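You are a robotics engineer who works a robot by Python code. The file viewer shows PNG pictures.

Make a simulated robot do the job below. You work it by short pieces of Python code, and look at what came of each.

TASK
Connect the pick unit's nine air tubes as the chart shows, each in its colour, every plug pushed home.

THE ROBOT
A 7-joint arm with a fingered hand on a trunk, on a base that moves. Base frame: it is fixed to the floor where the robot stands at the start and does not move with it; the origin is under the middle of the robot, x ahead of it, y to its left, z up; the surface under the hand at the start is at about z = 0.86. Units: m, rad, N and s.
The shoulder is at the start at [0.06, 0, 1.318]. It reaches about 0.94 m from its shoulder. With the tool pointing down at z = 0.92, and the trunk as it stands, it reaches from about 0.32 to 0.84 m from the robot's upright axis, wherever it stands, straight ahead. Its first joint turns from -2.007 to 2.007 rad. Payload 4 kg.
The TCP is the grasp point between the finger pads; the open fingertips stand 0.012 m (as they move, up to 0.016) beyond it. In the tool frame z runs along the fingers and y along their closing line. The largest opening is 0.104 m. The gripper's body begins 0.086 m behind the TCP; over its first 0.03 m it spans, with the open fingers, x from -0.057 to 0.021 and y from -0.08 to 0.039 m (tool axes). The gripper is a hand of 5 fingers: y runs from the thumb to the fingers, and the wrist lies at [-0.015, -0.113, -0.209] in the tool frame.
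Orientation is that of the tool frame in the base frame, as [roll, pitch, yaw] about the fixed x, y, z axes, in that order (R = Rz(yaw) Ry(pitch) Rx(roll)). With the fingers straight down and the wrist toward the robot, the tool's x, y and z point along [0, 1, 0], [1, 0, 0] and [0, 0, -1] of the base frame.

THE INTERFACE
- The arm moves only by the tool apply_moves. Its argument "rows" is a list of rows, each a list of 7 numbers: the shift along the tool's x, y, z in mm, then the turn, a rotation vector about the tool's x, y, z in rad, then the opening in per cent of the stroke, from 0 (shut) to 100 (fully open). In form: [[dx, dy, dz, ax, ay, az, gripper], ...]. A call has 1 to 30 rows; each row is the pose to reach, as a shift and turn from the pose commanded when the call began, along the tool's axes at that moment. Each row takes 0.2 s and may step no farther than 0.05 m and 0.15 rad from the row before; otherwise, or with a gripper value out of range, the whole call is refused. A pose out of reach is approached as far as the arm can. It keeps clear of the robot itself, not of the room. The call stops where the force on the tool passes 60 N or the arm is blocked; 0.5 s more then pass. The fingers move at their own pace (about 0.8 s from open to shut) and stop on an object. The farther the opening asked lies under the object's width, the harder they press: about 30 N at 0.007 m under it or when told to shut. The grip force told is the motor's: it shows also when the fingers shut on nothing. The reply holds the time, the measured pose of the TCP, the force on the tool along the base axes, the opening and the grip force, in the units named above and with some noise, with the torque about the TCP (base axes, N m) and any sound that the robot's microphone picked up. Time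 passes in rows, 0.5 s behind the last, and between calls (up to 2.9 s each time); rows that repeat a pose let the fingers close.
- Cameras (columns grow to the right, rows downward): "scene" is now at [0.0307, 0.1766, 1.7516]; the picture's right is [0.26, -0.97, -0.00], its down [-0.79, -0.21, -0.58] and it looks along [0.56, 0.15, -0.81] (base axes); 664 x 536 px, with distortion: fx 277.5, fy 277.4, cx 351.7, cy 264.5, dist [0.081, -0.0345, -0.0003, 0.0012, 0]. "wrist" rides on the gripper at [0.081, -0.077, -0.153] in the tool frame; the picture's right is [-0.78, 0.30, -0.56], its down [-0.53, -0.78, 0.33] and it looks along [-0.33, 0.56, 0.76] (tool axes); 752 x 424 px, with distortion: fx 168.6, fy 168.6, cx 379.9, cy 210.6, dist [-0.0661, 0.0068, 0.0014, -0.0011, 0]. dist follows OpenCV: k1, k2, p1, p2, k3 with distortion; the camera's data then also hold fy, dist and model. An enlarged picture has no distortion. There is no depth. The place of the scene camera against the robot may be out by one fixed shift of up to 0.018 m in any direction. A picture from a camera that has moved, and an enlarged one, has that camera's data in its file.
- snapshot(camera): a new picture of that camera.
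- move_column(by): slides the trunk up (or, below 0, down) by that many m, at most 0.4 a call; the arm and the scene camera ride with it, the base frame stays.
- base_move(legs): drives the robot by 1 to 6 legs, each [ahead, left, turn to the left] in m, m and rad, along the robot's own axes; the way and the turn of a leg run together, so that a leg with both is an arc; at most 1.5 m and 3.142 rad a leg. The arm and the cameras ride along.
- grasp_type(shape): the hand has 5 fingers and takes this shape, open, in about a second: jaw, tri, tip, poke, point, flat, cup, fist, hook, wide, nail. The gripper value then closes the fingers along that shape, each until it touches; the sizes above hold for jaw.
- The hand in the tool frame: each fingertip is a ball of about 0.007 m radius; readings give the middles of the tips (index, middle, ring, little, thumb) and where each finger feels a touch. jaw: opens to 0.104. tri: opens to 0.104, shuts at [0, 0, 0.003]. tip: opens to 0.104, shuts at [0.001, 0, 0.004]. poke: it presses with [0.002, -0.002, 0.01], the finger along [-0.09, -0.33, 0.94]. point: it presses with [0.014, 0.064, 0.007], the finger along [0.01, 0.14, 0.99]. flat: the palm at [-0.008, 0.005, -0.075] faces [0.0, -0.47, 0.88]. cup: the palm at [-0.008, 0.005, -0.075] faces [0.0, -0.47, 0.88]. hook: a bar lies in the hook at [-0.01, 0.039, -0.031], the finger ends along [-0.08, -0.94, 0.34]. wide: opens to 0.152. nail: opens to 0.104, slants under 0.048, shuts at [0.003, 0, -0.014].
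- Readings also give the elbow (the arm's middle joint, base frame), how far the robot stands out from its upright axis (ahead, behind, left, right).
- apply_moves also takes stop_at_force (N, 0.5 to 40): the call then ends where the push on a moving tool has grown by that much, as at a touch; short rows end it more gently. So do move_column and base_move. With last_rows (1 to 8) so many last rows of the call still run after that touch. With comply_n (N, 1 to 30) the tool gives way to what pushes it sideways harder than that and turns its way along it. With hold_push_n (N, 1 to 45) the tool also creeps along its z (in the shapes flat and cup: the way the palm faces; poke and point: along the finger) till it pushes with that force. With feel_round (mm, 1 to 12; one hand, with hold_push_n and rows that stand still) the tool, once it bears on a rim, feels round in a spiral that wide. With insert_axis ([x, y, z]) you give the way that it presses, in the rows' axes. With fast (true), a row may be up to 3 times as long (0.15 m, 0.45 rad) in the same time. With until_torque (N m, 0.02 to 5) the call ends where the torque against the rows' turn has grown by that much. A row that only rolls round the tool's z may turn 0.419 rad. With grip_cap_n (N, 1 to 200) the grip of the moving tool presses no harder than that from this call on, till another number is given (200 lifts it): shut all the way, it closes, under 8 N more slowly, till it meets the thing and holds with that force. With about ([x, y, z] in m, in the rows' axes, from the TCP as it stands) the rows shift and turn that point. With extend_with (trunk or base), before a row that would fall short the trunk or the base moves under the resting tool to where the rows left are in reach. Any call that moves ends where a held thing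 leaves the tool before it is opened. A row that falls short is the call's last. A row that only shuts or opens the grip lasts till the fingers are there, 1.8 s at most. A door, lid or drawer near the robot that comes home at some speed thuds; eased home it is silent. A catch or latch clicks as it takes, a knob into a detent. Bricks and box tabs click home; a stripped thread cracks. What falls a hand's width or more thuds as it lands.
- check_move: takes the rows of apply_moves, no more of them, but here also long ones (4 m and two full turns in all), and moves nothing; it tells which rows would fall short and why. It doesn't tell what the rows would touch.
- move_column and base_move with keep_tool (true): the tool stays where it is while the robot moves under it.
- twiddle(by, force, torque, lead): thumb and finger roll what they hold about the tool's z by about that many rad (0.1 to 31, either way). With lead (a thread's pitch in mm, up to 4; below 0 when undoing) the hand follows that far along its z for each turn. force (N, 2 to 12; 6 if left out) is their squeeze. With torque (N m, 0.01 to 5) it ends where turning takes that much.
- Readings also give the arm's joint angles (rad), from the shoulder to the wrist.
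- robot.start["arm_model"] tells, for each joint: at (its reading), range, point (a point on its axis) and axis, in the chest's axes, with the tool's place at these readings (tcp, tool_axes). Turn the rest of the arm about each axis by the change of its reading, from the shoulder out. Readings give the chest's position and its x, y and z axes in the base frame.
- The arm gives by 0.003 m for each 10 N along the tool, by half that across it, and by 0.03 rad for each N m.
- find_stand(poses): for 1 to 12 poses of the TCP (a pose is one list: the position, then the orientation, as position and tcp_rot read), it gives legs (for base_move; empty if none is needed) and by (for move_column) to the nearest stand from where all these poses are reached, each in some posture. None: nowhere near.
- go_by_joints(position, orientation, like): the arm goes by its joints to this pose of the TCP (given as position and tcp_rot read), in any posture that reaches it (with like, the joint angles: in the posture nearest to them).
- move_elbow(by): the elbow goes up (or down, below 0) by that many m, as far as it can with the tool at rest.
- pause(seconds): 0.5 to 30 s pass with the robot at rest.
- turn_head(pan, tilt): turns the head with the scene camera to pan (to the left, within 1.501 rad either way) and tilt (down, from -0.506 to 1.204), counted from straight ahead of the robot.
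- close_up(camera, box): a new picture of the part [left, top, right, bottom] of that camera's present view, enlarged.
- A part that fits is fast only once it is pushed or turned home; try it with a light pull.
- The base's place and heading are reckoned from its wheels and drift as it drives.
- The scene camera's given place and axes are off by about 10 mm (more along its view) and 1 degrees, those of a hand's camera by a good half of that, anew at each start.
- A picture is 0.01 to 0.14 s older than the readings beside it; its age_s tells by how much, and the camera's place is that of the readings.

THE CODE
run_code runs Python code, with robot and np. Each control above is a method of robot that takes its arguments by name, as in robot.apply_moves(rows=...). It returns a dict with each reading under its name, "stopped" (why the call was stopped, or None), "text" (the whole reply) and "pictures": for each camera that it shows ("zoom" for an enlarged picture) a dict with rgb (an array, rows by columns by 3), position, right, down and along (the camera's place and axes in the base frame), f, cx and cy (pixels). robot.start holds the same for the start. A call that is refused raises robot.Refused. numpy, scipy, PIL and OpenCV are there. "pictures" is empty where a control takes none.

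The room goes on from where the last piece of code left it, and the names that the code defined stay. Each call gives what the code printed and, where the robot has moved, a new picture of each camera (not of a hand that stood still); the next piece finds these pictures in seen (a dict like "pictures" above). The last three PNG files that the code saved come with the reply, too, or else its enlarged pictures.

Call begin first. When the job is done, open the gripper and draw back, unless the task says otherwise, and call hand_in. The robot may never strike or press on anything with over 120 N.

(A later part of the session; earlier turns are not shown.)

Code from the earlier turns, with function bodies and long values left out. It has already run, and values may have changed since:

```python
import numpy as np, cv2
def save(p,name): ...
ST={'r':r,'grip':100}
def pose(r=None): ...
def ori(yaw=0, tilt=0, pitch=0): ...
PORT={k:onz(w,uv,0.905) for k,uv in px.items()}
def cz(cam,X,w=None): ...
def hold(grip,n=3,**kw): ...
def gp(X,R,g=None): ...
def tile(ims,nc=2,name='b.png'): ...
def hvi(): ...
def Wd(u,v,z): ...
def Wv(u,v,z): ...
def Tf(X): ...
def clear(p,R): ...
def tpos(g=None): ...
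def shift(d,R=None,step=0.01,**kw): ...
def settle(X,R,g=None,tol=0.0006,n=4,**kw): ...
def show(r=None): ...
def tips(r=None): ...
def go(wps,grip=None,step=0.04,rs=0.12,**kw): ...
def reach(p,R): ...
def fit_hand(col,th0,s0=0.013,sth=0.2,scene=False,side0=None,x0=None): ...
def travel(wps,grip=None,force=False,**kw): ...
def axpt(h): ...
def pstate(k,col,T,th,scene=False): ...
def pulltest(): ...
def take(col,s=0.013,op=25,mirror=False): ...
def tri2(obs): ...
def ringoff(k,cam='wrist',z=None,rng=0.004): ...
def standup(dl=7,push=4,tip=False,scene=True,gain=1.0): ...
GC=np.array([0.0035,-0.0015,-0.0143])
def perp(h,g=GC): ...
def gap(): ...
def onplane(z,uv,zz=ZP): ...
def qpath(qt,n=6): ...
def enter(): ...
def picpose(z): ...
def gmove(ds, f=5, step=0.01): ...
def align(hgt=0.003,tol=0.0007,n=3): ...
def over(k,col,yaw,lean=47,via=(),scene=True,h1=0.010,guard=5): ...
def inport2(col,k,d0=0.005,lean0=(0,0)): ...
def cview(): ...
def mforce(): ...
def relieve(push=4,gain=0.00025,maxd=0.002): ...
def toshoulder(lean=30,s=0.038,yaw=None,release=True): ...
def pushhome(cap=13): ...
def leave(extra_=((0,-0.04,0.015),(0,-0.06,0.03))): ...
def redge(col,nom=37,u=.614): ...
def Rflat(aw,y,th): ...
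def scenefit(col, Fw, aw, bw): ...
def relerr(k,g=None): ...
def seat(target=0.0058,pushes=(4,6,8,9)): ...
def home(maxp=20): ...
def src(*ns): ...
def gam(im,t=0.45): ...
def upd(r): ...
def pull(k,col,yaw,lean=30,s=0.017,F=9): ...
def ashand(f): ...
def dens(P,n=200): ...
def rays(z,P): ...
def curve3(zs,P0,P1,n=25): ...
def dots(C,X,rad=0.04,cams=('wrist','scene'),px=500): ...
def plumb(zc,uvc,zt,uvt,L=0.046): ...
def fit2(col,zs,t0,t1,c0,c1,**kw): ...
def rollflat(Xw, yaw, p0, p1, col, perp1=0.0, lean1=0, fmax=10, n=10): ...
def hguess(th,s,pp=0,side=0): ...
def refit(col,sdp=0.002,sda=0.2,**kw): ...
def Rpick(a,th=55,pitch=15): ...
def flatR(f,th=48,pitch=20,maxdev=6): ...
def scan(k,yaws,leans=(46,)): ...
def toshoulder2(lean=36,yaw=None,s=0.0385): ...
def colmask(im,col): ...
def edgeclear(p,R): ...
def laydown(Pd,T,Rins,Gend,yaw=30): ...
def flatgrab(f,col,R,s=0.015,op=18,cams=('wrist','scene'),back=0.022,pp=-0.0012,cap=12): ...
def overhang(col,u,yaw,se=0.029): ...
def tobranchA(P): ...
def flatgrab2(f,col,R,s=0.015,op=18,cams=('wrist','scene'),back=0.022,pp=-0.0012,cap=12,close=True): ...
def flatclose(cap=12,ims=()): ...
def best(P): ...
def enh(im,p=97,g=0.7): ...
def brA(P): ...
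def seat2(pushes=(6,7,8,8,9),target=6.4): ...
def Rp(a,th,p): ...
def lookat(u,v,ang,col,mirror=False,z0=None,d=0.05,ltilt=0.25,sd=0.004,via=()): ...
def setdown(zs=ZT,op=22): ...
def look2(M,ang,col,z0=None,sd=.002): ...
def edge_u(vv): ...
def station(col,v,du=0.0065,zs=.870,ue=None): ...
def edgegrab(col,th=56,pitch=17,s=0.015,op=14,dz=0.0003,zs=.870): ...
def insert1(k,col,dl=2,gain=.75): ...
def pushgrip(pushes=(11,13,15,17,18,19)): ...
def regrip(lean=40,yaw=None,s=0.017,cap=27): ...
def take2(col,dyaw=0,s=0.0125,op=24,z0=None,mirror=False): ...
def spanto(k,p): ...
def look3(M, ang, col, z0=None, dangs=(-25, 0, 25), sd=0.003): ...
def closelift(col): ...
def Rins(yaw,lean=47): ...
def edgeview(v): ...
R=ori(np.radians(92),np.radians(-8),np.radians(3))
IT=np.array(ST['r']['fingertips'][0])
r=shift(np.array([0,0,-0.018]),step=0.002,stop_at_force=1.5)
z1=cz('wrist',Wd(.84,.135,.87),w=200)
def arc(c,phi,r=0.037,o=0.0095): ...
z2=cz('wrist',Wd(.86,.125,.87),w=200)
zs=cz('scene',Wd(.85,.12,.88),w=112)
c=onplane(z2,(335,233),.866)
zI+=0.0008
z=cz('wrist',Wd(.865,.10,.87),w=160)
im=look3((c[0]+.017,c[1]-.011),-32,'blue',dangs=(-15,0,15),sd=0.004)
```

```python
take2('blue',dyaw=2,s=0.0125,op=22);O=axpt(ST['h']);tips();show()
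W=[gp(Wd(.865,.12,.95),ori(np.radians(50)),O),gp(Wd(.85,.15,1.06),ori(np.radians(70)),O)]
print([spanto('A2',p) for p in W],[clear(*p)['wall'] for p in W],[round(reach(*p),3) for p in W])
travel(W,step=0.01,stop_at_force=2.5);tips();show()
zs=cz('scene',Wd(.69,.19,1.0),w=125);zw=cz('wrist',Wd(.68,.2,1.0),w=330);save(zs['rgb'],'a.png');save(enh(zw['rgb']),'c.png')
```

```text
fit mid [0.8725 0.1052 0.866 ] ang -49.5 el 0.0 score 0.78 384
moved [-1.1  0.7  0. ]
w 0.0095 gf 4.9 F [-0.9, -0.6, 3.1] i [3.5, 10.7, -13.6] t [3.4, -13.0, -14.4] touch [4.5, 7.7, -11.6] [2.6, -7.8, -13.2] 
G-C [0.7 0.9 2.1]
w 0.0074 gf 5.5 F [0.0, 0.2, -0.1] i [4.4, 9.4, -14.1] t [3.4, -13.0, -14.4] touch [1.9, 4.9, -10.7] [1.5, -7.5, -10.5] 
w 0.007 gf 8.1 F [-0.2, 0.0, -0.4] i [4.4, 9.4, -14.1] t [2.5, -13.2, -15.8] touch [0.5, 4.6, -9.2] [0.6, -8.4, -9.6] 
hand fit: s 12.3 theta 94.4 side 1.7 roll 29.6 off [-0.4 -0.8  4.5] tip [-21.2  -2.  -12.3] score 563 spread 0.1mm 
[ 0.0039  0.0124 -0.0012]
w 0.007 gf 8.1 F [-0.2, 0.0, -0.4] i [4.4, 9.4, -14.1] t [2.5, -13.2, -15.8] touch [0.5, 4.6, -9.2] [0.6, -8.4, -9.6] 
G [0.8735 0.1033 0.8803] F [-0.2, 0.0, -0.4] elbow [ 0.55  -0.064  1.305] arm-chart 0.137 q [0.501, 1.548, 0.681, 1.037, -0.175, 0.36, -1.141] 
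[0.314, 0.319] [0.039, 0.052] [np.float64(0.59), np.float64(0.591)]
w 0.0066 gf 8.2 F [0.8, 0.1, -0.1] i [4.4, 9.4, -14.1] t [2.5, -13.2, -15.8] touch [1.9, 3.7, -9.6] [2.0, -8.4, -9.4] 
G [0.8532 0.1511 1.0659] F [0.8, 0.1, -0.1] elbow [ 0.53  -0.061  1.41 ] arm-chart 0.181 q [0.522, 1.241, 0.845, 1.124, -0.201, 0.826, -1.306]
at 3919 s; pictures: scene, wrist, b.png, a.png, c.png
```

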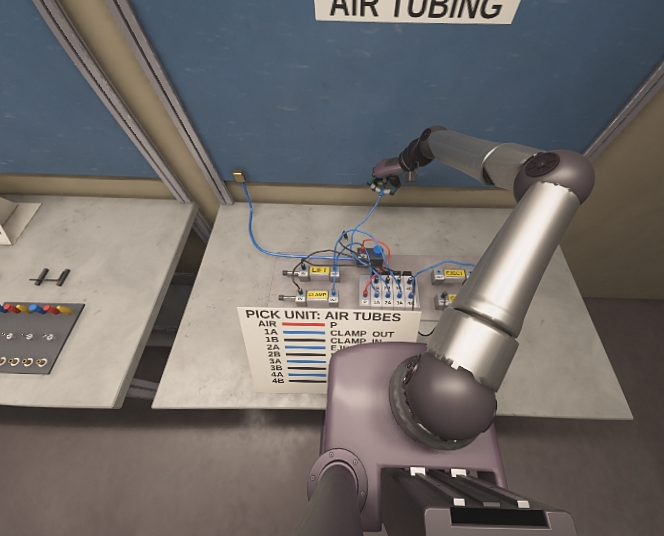

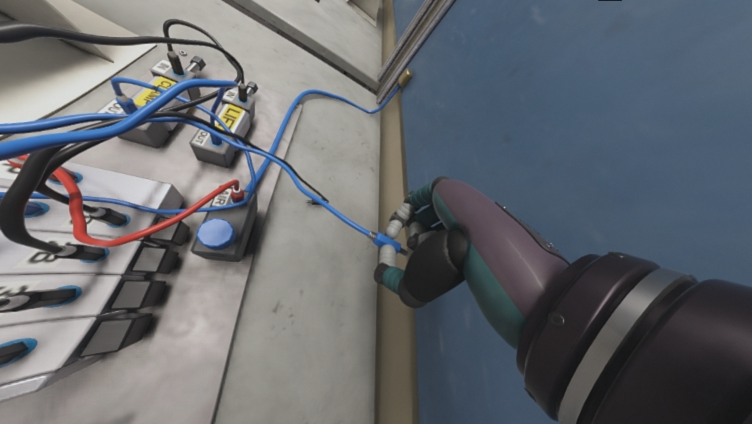

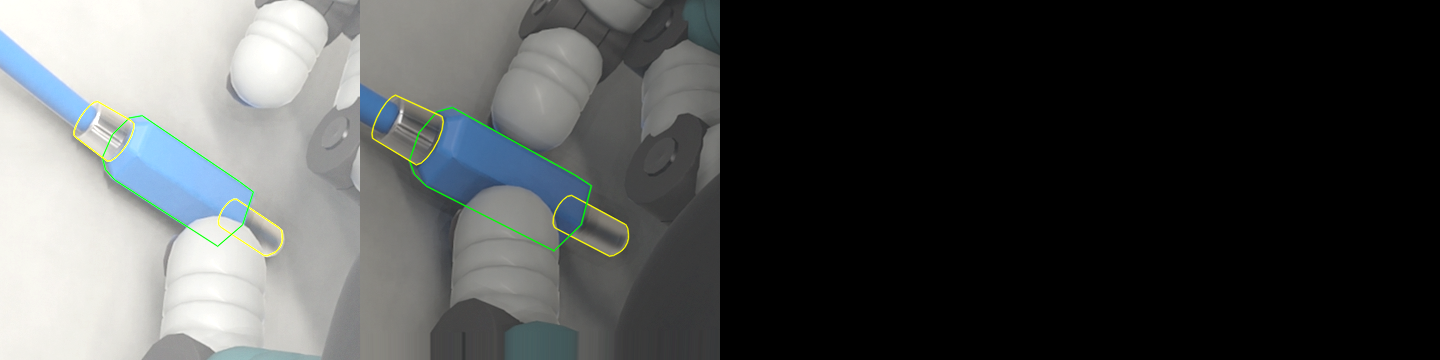

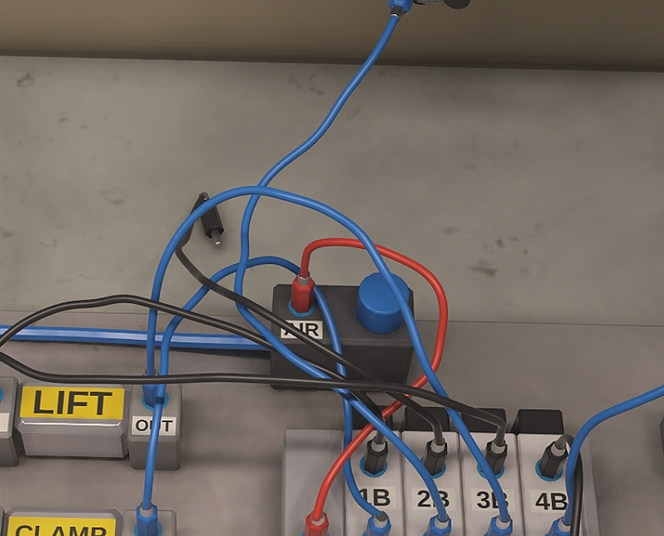

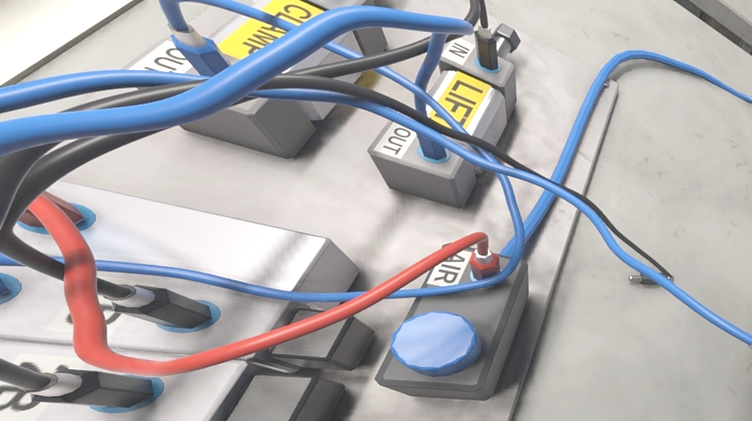

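```python
W=[gp(Wd(.83,.14,1.15),ori(np.radians(65)),O),gp(Wd(.805,.04,1.15),ori(np.radians(45)),O)]
print([spanto('A2',p) for p in W],[clear(*p)['wall'] for p in W],[round(reach(*p),3) for p in W])
travel(W,step=0.008,stop_at_force=2);tips();show()
zs=cz('scene',Wd(.69,.16,1.02),w=125);zw=cz('wrist',Wd(.68,.17,1.0),w=330);save(zs['rgb'],'a.png');save(enh(zw['rgb']),'c.png')
```

```text
[0.343, 0.334] [0.072, 0.1] [np.float64(0.564), np.float64(0.523)]
w 0.0064 gf 8.3 F [-0.2, -0.1, 0.0] i [4.4, 9.4, -14.1] t [2.1, -12.8, -15.5] touch [1.0, 4.2, -8.6] [3.5, -8.1, -9.9] 
G [0.8056 0.0418 1.1543] F [-0.2, -0.1, 0.0] elbow [ 0.43  -0.099  1.514] arm-chart 0.207 q [0.817, 0.906, 0.824, 1.466, -0.073, 0.637, -1.068]
at 3929 s; pictures: scene, wrist, a.png, c.png
```

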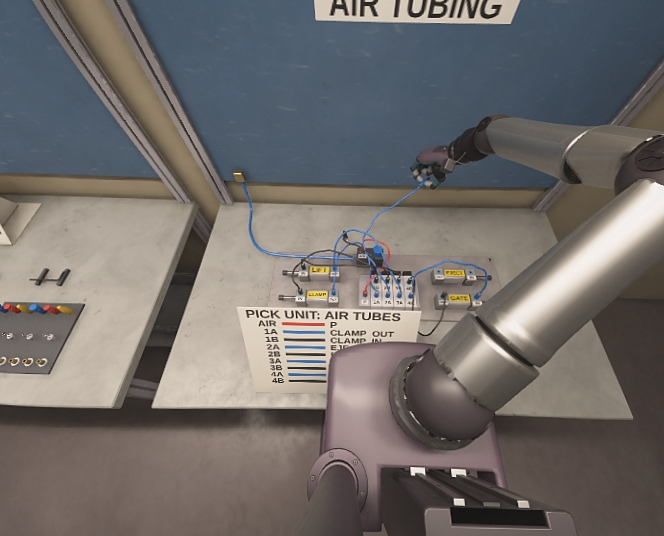

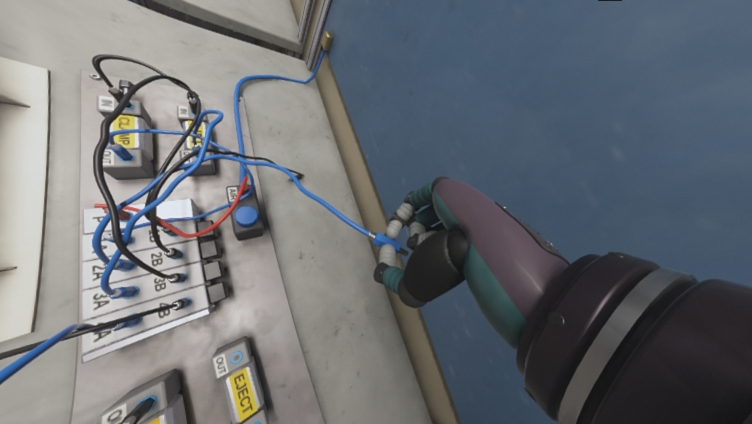

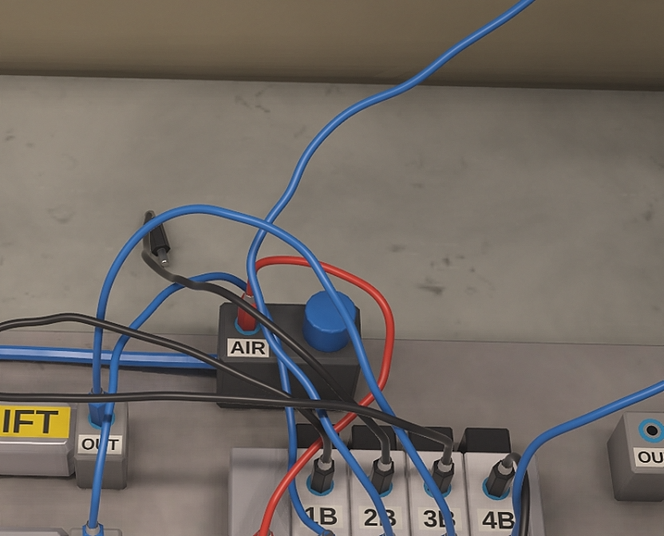

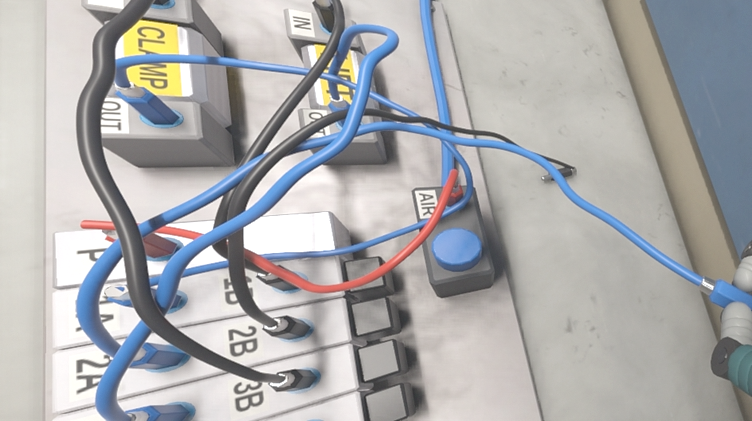

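```python
W=[gp(Wd(.79,-.04,1.13),ori(np.radians(25)),O),gp(Wd(.765,-.09,1.07),ori(np.radians(10)),O)]
print([spanto('A2',p) for p in W])
travel(W,step=0.008,stop_at_force=2);tips();show()
zs=cz('scene',Wd(.68,.12,1.02),w=125);zw=cz('wrist',Wd(.68,.15,1.0),w=330);save(zs['rgb'],'a.png');save(enh(zw['rgb']),'c.png')
```

```text
[0.342, 0.326]
w 0.0064 gf 8.2 F [-0.2, -0.4, -0.2] i [4.4, 9.4, -14.1] t [2.1, -12.8, -15.5] touch [0.7, 3.9, -8.9] [3.1, -8.5, -9.6] 
G [ 0.7676 -0.0914  1.0748] F [-0.2, -0.4, -0.2] elbow [ 0.407 -0.117  1.516] arm-chart 0.207 q [0.922, 0.901, 0.583, 1.646, 0.009, 0.206, -0.829]
at 3939 s; pictures: scene, wrist, a.png, c.png
```

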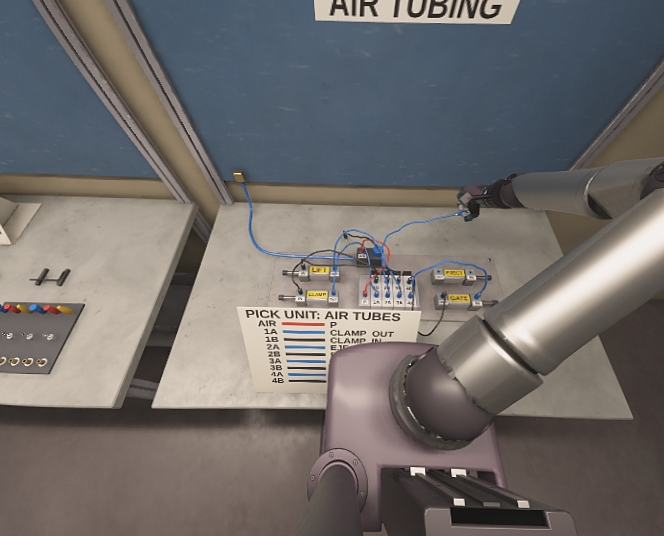

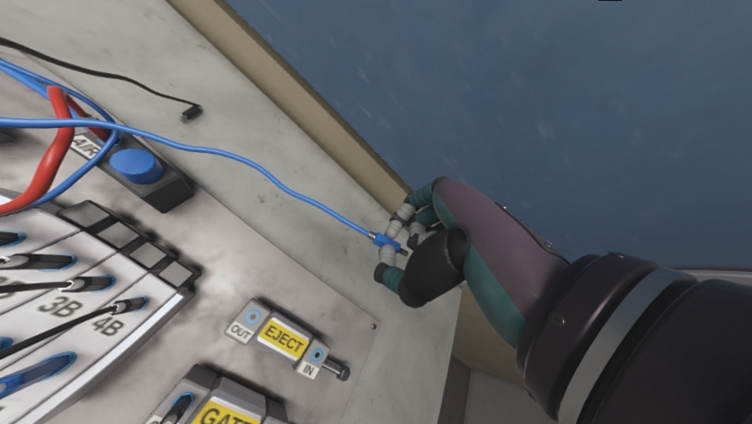

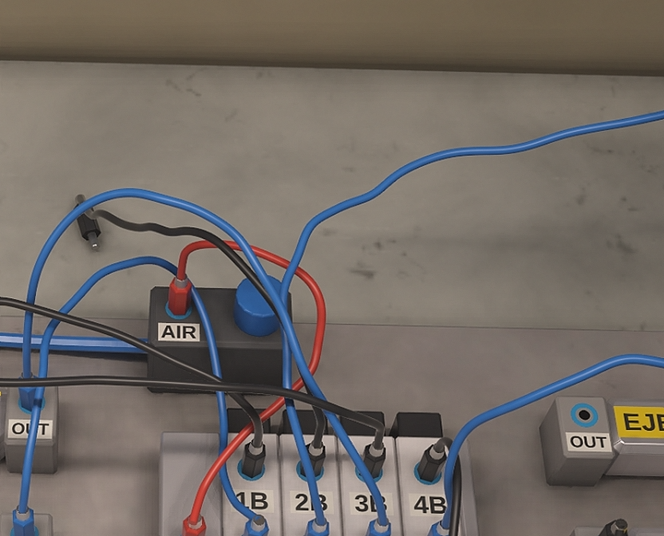

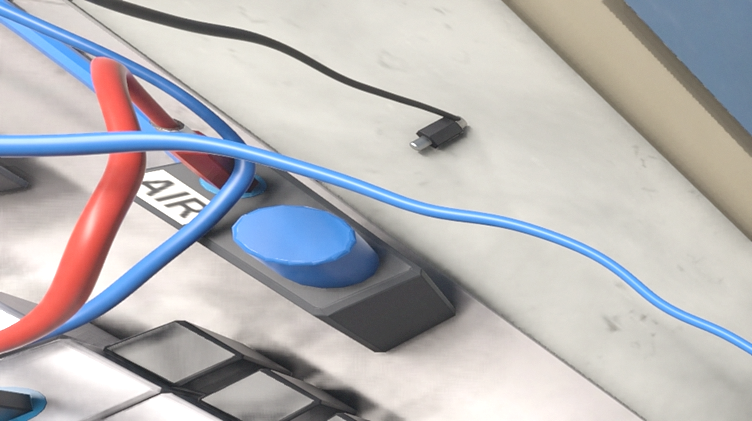

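```python
W=[gp(Wd(.715,-.135,1.05),ori(np.radians(0)),O),gp(Wd(.72,-.125,.97),ori(np.radians(0)),O)]
print([spanto('A2',p) for p in W],[clear(*p) for p in W])
travel(W,step=0.008,stop_at_force=2);tips();show()
zs=cz('scene',Wd(.67,.06,1.0),w=140);save(zs['rgb'],'a.png')
```

```text
[0.324, 0.303] [{'chart': 0.216, 'wall': 0.194, 'table': 0.188, 'unit': 0.137, 'plugs': 0.152}, {'chart': 0.2, 'wall': 0.189, 'table': 0.108, 'unit': 0.06, 'plugs': 0.117}]
w 0.0064 gf 8.0 F [-0.3, 0.0, -0.1] i [4.4, 9.4, -14.1] t [2.1, -12.8, -15.5] touch [0.7, 4.1, -9.4] [2.4, -7.6, -10.6] 
G [ 0.7239 -0.1246  0.9729] F [-0.3, 0.0, -0.1] elbow [ 0.411 -0.16   1.456] arm-chart 0.206 q [1.0, 1.101, 0.534, 1.707, -0.014, -0.063, -0.838]
at 3946 s; pictures: scene, wrist, a.png
```

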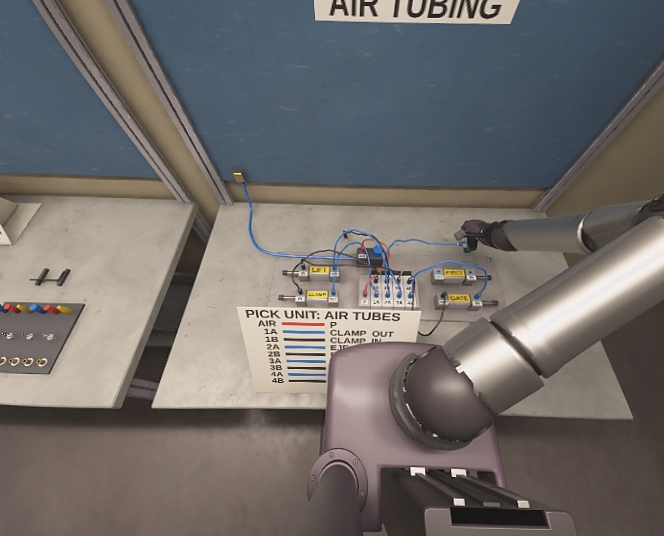

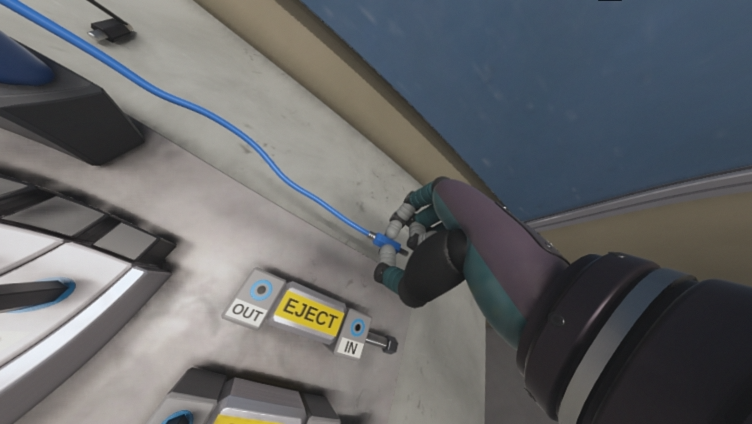

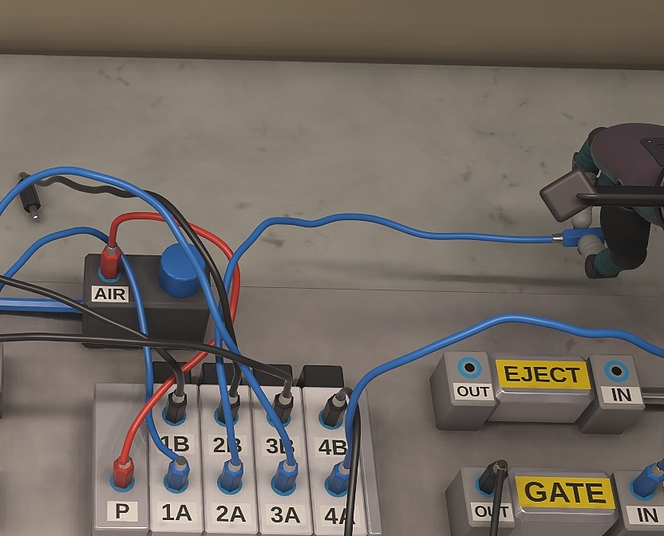

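```python
travel([gp(Wd(.725,-.13,.90),ori(0),O),gp(Wd(.731,-.115,.897),ori(0),O)],step=0.008,stop_at_force=2);tips();show()
h=fit_hand('blue',ST['h']['th'],s0=ST['h']['s']);ST['h']=h;O=axpt(h)
station('blue',-.115,ue=.735,du=0.0065);edgeview(-.115)
```

```text
w 0.0063 gf 7.8 F [0.6, -0.2, -1.0] i [3.6, 8.6, -13.2] t [2.5, -11.2, -15.8] touch [1.4, 5.8, -8.6] [0.4, -6.5, -10.4] 
G [ 0.7328 -0.1159  0.8998] F [0.6, -0.2, -1.0] elbow [ 0.437 -0.172  1.392] arm-chart 0.194 q [0.956, 1.297, 0.51, 1.602, -0.059, -0.159, -0.853] 
hand fit: s 11.6 theta 103.3 side -1.8 roll 36.4 off [-1.  -0.9  4.2] tip [-20.9  -2.9 -15.7] score 532 spread 0.1mm 
edge u 0.7350
stopped in row 5: th [-1.5  0.1  1.5]
fit mid [ 0.7241 -0.1158  0.876 ] ang -101.5 el 0.0 score 0.71 313
edge u 0.7341
at 3959 s; pictures: scene, wrist, b.png, a.png
```

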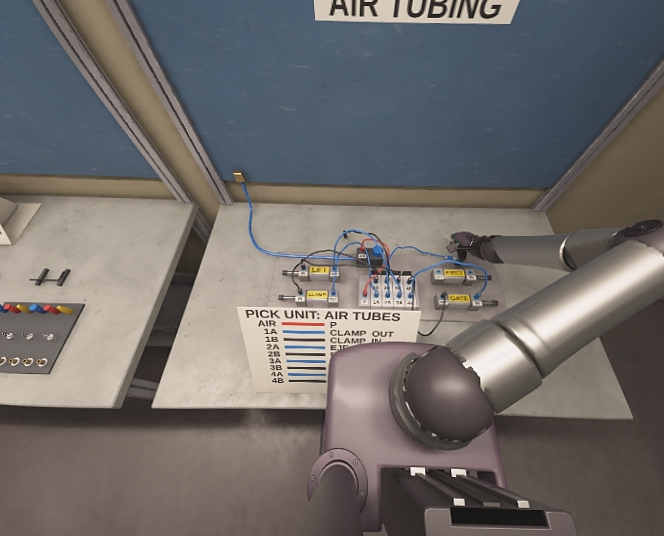

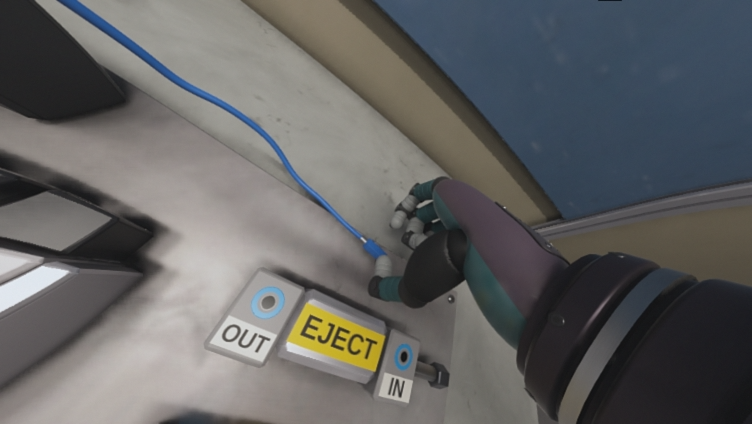

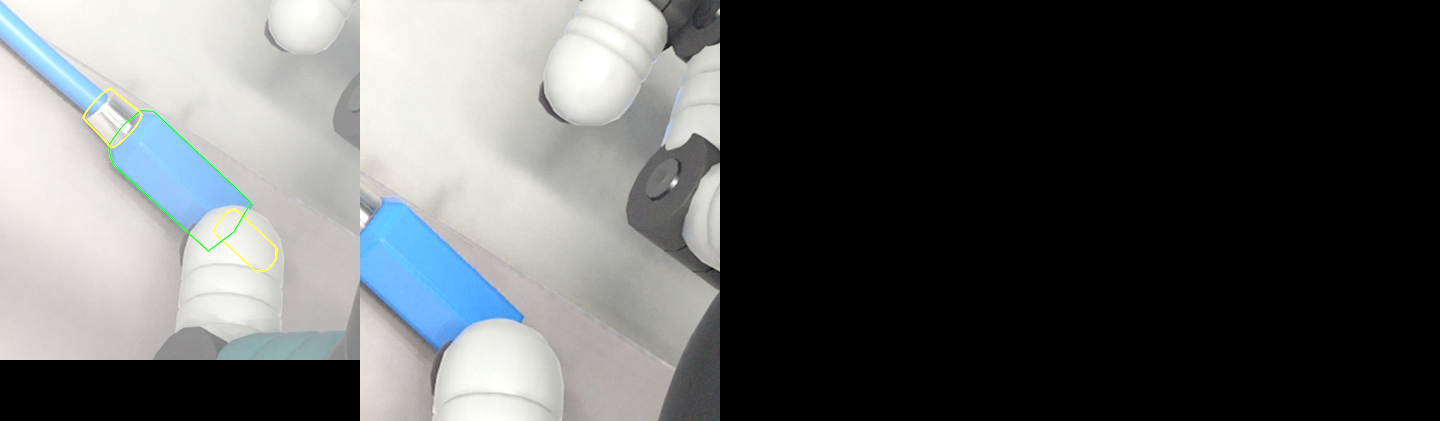

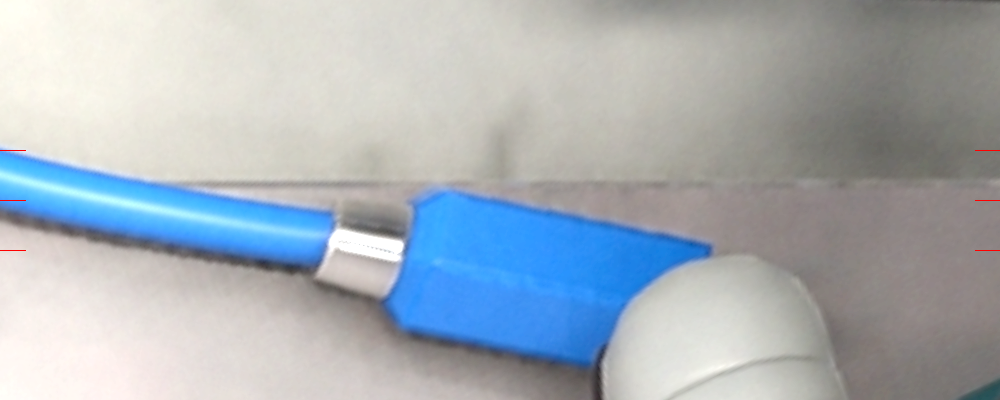

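```python
def nudge(col,utarget,s=0.011,finger=4):
    F,a,b=ST['lk'];M=F-s*a;R=ori(0);IT=np.array(ST['r']['fingertips'][finger]);sg=1 if finger==4 else -1
    X=M+Wv(-sg*(0.0135+0.003),0,0);X[2]=0.8790
    settle(X+[0,0,0.01],R,g=IT,stop_at_force=2,n=1);settle(X,R,g=IT,stop_at_force=2,n=2,tol=0.0005);i1=enh(hvi())
    u1=utarget-sg*0.0118;r=shift(Wv(u1-Tf(tpos(IT))[0],0,0),step=0.0015,stop_at_force=2.5);print(r['stopped'],Tf(tpos(IT)));i2=enh(hvi())
    shift(Wv(-sg*0.006,0,0),step=0.002);shift(np.array([0,0,0.02]),step=0.006);upd(robot.pause(seconds=0.5))
    Mm=Tf(F-0.013*a);im=look3((utarget,Mm[1]),-92,col,z0=.876,dangs=(-7,0,7),sd=0.002);tile([i1,i2,im],4);edgeview(Mm[1])
nudge('blue',.7318)
```

```text
None [ 0.721  -0.1191  0.8792]
fit mid [ 0.7351 -0.1157  0.876 ] ang -99.1 el 0.0 score 0.82 393
at 3967 s; pictures: scene, wrist, b.png, a.png
```

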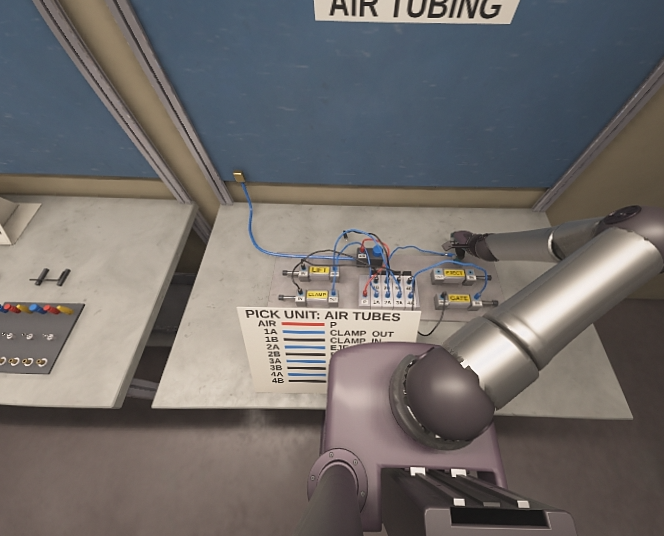

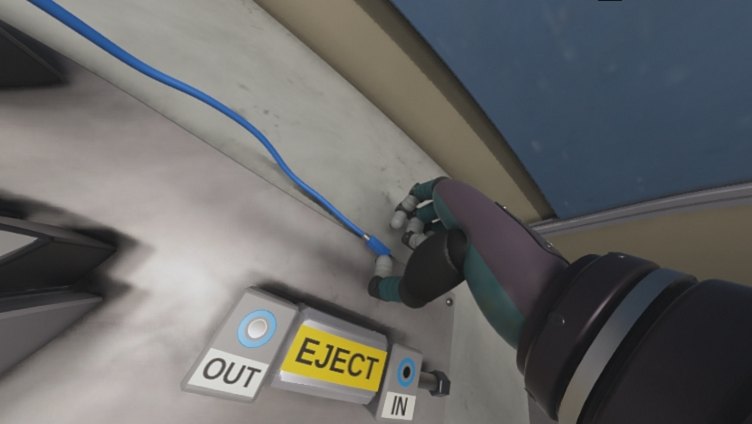

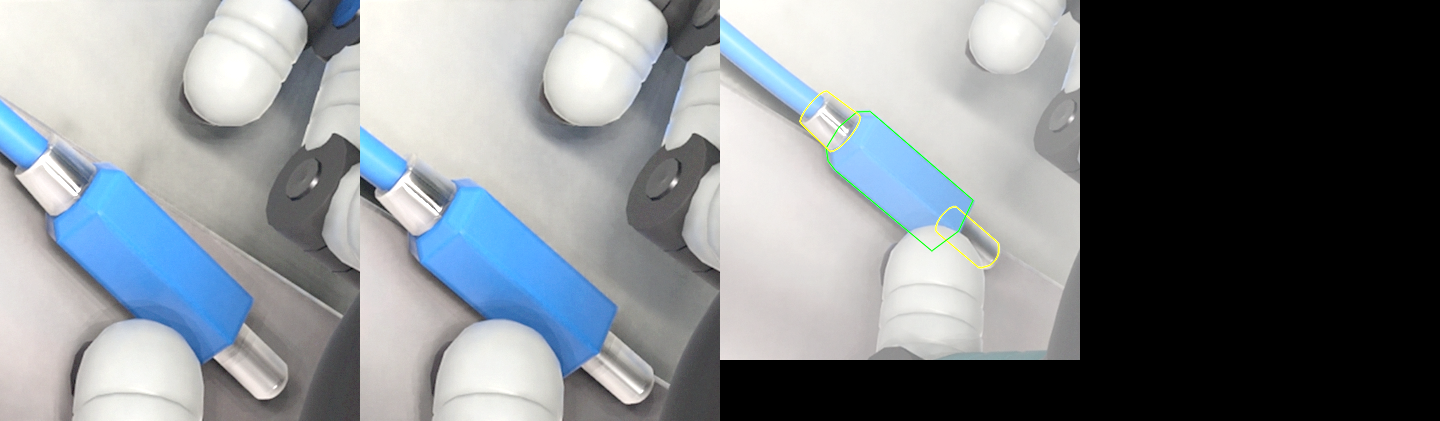

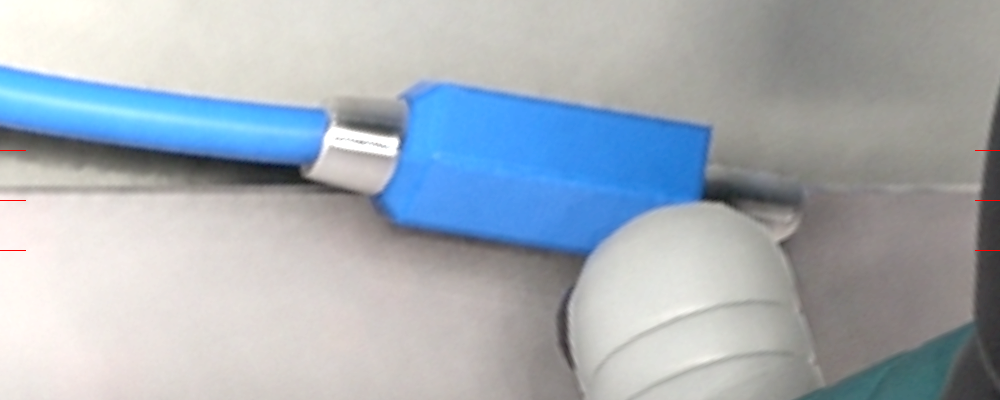

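```python
nudge('blue',.7315,s=0.017,finger=0)
F,a,b=ST['lk'];um=Tf(F-0.013*a)[0]
if .7285<um<.7335: edgegrab('blue')
```

```text
None [ 0.7452 -0.1119  0.8798]
fit mid [ 0.7313 -0.1173  0.876 ] ang -97.2 el 0.0 score 0.95 481
{'chart': 0.215, 'wall': 0.174, 'table': -0.001, 'unit': 0.004, 'plugs': 0.058} reach 0.512 cam [0.699 0.032 0.967]
fit mid [ 0.7314 -0.1168  0.876 ] ang -97.3 el 0.0 score 0.85 388
moved [0.1 0.5 0. ]
G-X [ 2.  -0.5 -2. ] F [ 0.6  1.4 -0.5]
G [ 0.7343 -0.1167  0.8754] F [-0.2, 1.5, -0.5] elbow [0.583 0.152 1.363] arm-chart 0.156 q [-0.138, 1.382, -0.541, 1.499, 0.63, -0.033, -0.672]
at 3981 s; pictures: scene, wrist, a.png, b.png
```

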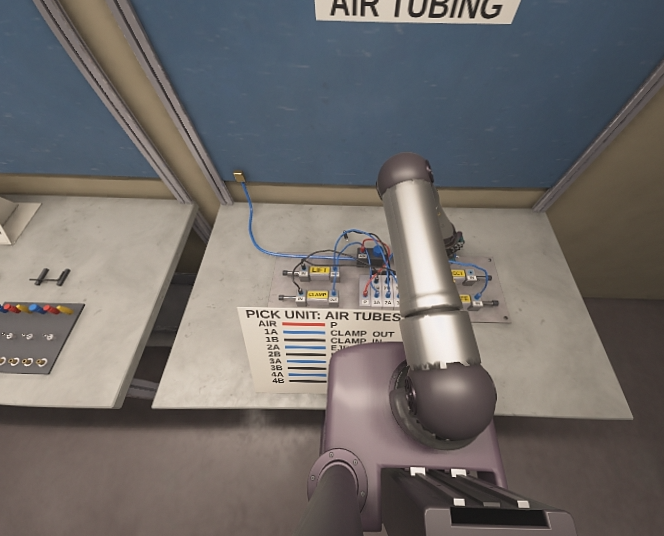

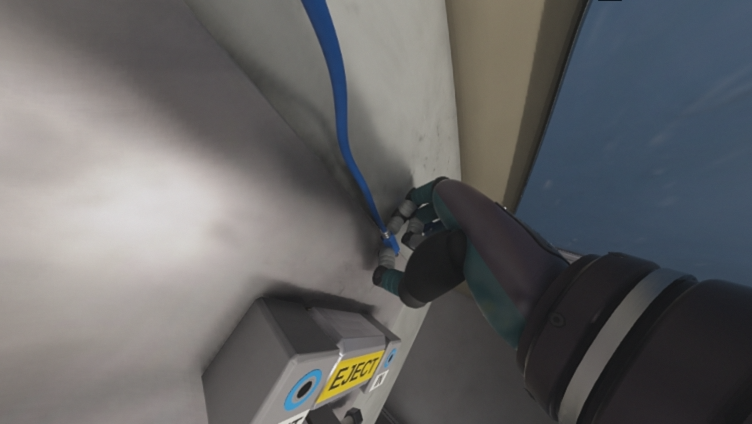

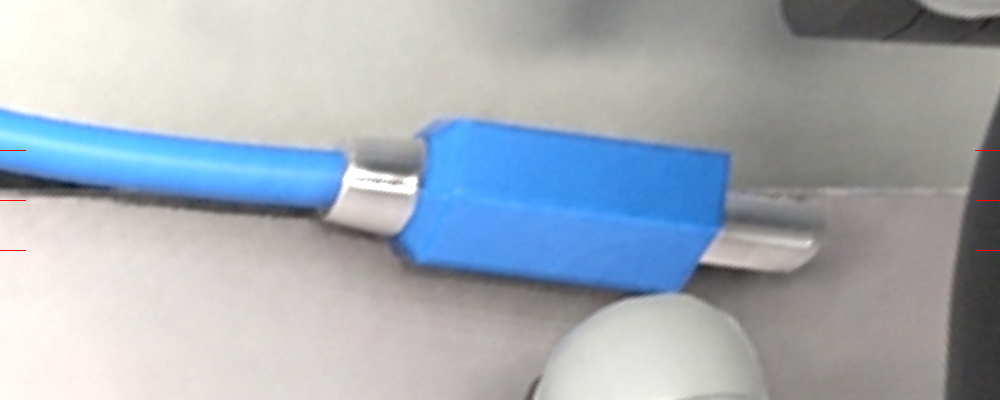

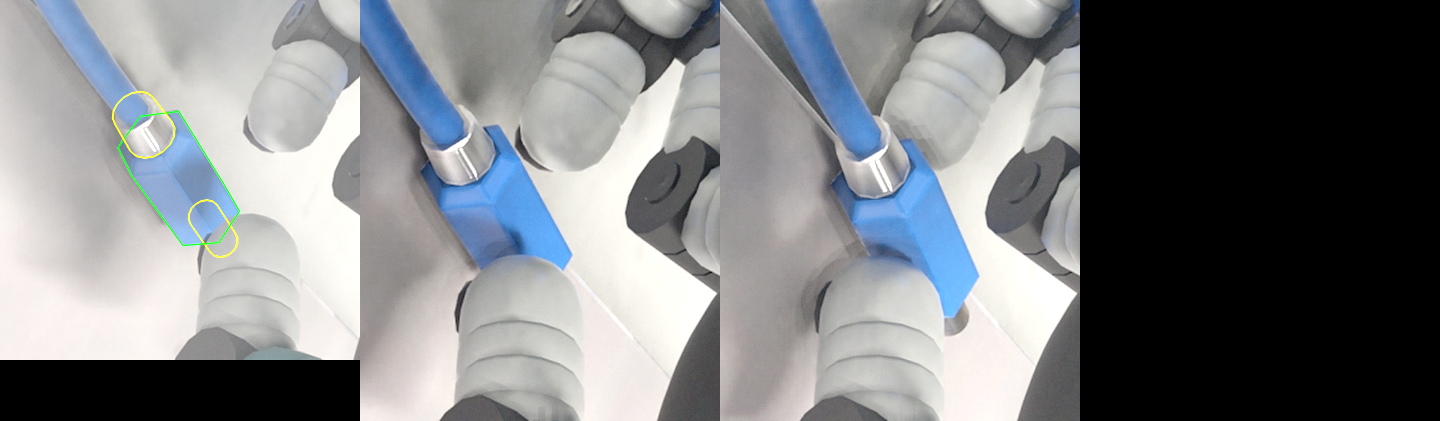

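```python
closelift('blue')
for yaw in (15,28,45,60,75,90):
    R=ori(np.radians(yaw),np.radians(47));P=gp(PORT['EO']+[0,0,0.017],R,GC);c=clear(*P)
    print(yaw,c,'reach %.3f'%reach(*P),'cam',Tf(P[0]+R@[.081,-.077,-.153]).round(3),'wrist',Tf(P[0]+R@[-.015,-.113,-.209]).round(3))
```

```text
w 0.0078 gf 3.3 F [-0.1, -0.2, -0.2] i [2.9, 11.1, -13.0] t [2.8, -12.4, -14.8] touch [3.1, 5.9, -13.6] [2.5, -6.7, -13.9] 
w 0.007 gf 4.9 F [-1.0, 1.4, 0.3] i [4.4, 9.5, -13.4] t [2.8, -13.5, -14.3] touch [3.5, 5.4, -13.5] [2.3, -7.1, -14.7] 
hand fit: s 13.3 theta 54.7 side -1.2 roll 10.3 off [-1.2  0.4 -1.7] tip [-18.3  -2.2  -0.9] score 429 spread 0.1mm 
[-0.0016  0.0135 -0.0001]
gf 4.9 gap 23.07314456245615
15 {'chart': 0.206, 'wall': 0.264, 'table': 0.05, 'unit': 0.003, 'plugs': 0.037} reach 0.532 cam [ 0.584 -0.115  1.083] wrist [ 0.576 -0.227  1.051]
28 {'chart': 0.227, 'wall': 0.252, 'table': 0.05, 'unit': 0.008, 'plugs': 0.045} reach 0.565 cam [ 0.6   -0.127  1.083] wrist [ 0.618 -0.238  1.051]
45 {'chart': 0.253, 'wall': 0.235, 'table': 0.05, 'unit': 0.008, 'plugs': 0.056} reach 0.604 cam [ 0.625 -0.136  1.083] wrist [ 0.675 -0.237  1.051]
60 {'chart': 0.272, 'wall': 0.192, 'table': 0.05, 'unit': 0.008, 'plugs': 0.067} reach 0.631 cam [ 0.648 -0.138  1.083] wrist [ 0.723 -0.223  1.051]
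75 {'chart': 0.287, 'wall': 0.15, 'table': 0.05, 'unit': 0.008, 'plugs': 0.071} reach 0.652 cam [ 0.671 -0.134  1.083] wrist [ 0.765 -0.196  1.051]
90 {'chart': 0.278, 'wall': 0.116, 'table': 0.05, 'unit': 0.008, 'plugs': 0.062} reach 0.664 cam [ 0.693 -0.124  1.083] wrist [ 0.799 -0.16   1.051]
at 3984 s; pictures: scene, wrist, b.png
```

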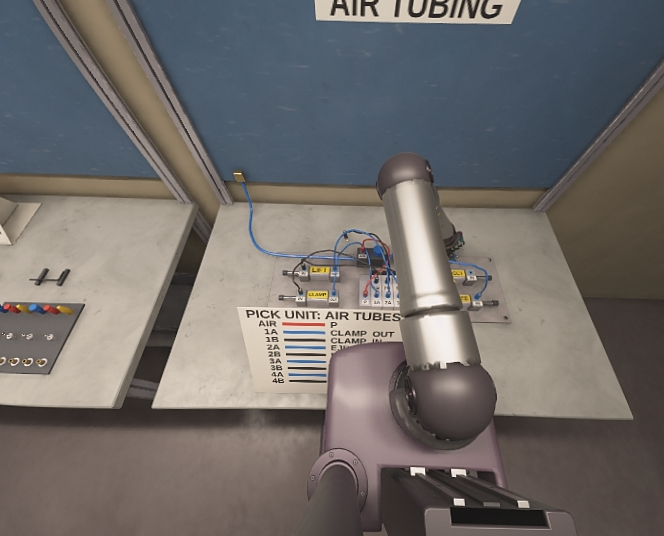

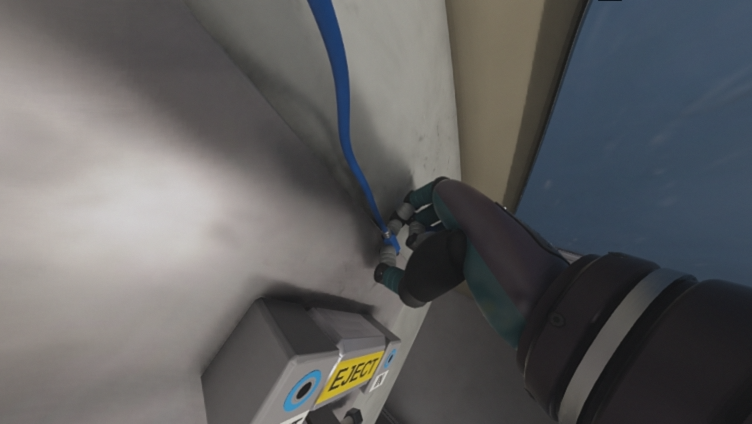

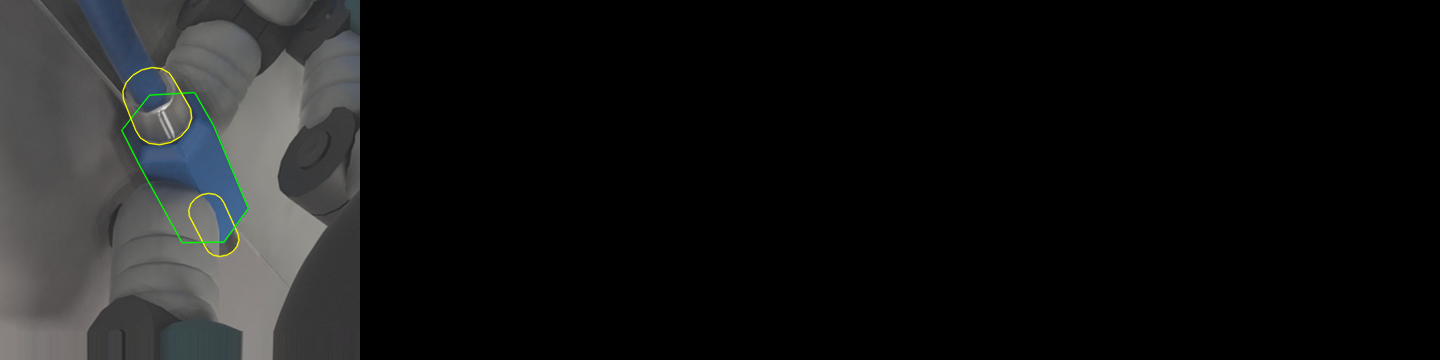

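```python
shift(Wv(-0.002,0,0.0003),step=0.001,stop_at_force=3);print(Tf(tpos(GC)))
hold(14,4);i1=enh(hvi());save(i1,'a.png')
closelift('blue')
```

```text
[ 0.7334 -0.1154  0.8748]
w 0.0083 gf 8.0 F [1.0, 1.0, 0.5] i [3.3, 10.4, -12.9] t [2.3, -12.6, -14.6] touch [1.9, 6.3, -10.4] [0.7, -5.2, -12.7] 
w 0.0083 gf 11.9 F [1.8, 0.0, 0.5] i [4.4, 11.0, -14.3] t [2.3, -12.6, -14.6] touch [1.0, 5.8, -9.9] [0.1, -5.9, -10.5] 
hand fit: s 13.9 theta 56.2 side 0.9 roll 11.1 off [-0.1 -0.1 -0.1] tip [-18.2  -0.5  -0.1] score 439 spread 0.1mm 
[-0.0003  0.014   0.0006]
gf 11.9 gap 23.695147182492875
w 0.0083 gf 11.6 F [0.4, -0.1, -0.6] i [4.4, 11.0, -14.3] t [2.3, -12.6, -14.6] touch [0.9, 5.5, -10.6] [-0.2, -6.0, -10.3] 
w 0.0068 gf 16.4 F [0.5, -0.5, 0.0] i [5.5, 10.0, -13.6] t [2.3, -12.6, -14.6] touch [1.6, 6.1, -10.0] [0.5, -6.1, -10.1] 
w 0.0069 gf 15.9 F [0.6, 0.5, 0.3] i [2.9, 9.7, -13.5] t [2.9, -12.2, -16.4] touch [2.4, 6.3, -11.8] [2.2, -5.8, -13.1] 
hand fit: s 13.8 theta 61.4 side -3.5 roll 10.6 off [0.2 0.3 0.3] tip [-19.6  -2.5  -2.3] score 458 spread 0.1mm 
[-0.0005  0.014   0.0006]
at 3993 s; pictures: scene, wrist, a.png, b.png
```

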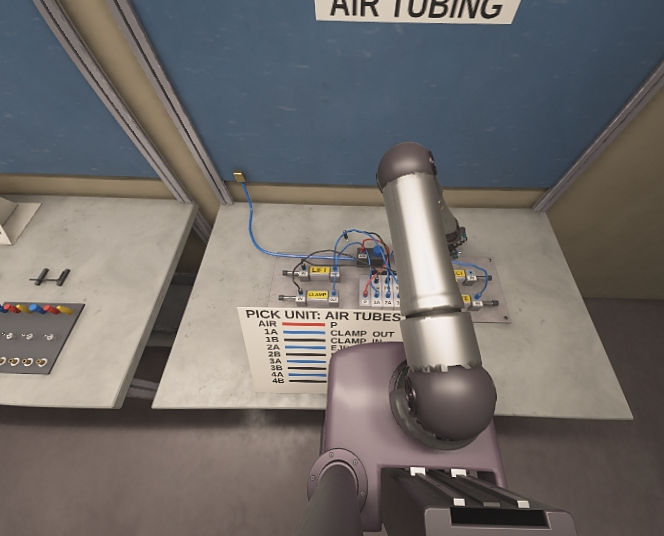

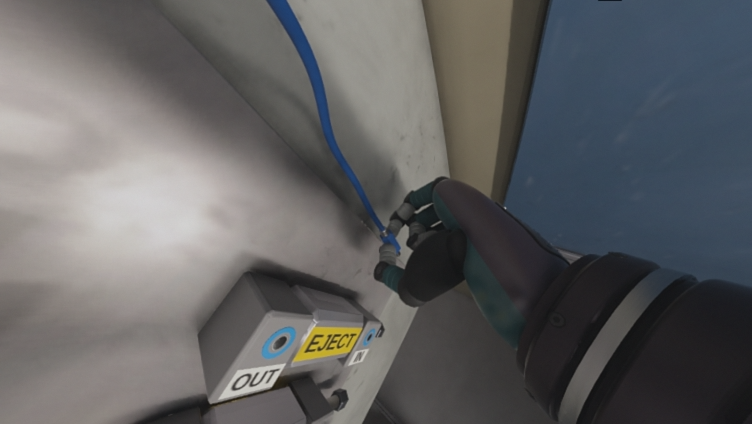

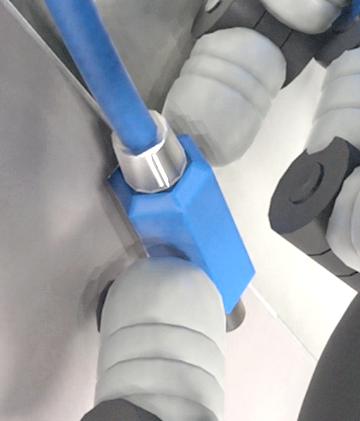

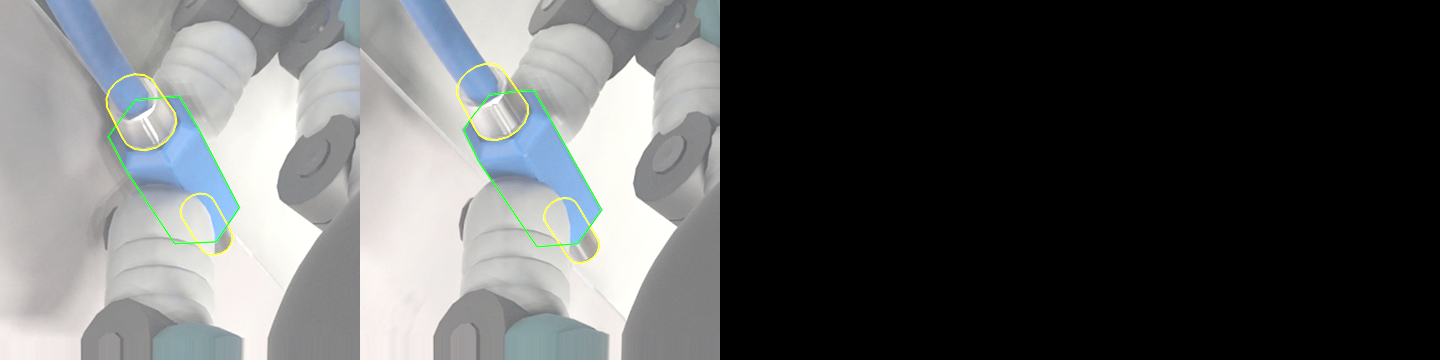

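```python
h=ST['h'];O=axpt(h);R0=pose()[1]
W=[gp(Wd(.72,-.12,.99),R0,O),gp(Wd(.68,-.12,1.03),ori(np.radians(25),np.radians(10)),O),gp(Wd(.65,-.11,1.02),Rins(48),O)]
print([spanto('A2',p) for p in W],[clear(*p) for p in W])
travel(W,step=0.01,stop_at_force=2.5);tips();show()
h=fit_hand('blue',h['th'],s0=h['s'],scene=True);ST['h']=h
over('EO','blue',48,47,via=[(Wd(.644,-.07,.96),None)],h1=.010,guard=3)
zs=cz('scene',Wd(.66,.03,1.0),w=150);save(zs['rgb'],'a.png')
```

```text
[0.301, 0.289, 0.265] [{'chart': 0.212, 'wall': 0.186, 'table': 0.113, 'unit': 0.086, 'plugs': 0.125}, {'chart': 0.207, 'wall': 0.231, 'table': 0.164, 'unit': 0.108, 'plugs': 0.112}, {'chart': 0.289, 'wall': 0.228, 'table': 0.141, 'unit': 0.096, 'plugs': 0.089}]
w 0.0066 gf 16.5 F [0.3, -0.3, 1.0] i [2.9, 9.7, -13.5] t [1.4, -11.4, -14.6] touch [2.6, 5.6, -11.5] [1.1, -5.9, -13.4] 
G [ 0.6492 -0.1091  1.019 ] F [0.3, -0.3, 1.0] elbow [ 0.434 -0.185  1.349] arm-chart 0.186 q [0.981, 1.422, 0.517, 0.958, 0.213, 1.553, -1.347] 
hand fit: s 13.8 theta 64.2 side -3.5 roll 9.5 off [0.4 0.3 0.9] tip [-20.6  -2.2  -2. ] score 620 spread 0.7mm [-0.1  0.9]
hand fit: s 13.3 theta 63.2 side -3.2 roll 11.5 off [ 0.2 -0.2  0.5] tip [-20.1  -2.4  -2.2] score 577 spread 0.2mm [-0.1 -0.7]
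ring EO wrist off mm 0.9 0.7 score 44.1
hand fit: s 13.6 theta 62.9 side -3.3 roll 12.5 off [ 0.3 -0.   0.6] tip [-20.3  -2.3  -1.8] score 600 spread 0.2mm [-0.1  0.2]
ring EO wrist off mm 0.4 0.2 score 34.6
ring EO scene off mm 0.6 -0.8 score 37.4
  scene [0.6 2.1 6.2] 189  wrist [0.4 1.4 6.3]
tip-ring [0.6 1.8 5.8]
G [ 0.6416 -0.0424  0.9467] F [-0.9, 0.7, 0.0] elbow [ 0.447 -0.179  1.318] arm-chart 0.175 q [0.942, 1.511, 0.51, 1.084, 0.211, 1.339, -1.398] 
{'chart': 0.251, 'wall': 0.237, 'table': 0.067, 'unit': 0.023, 'plugs': 0.053}
at 4010 s; pictures: scene, wrist, b.png, a.png
```

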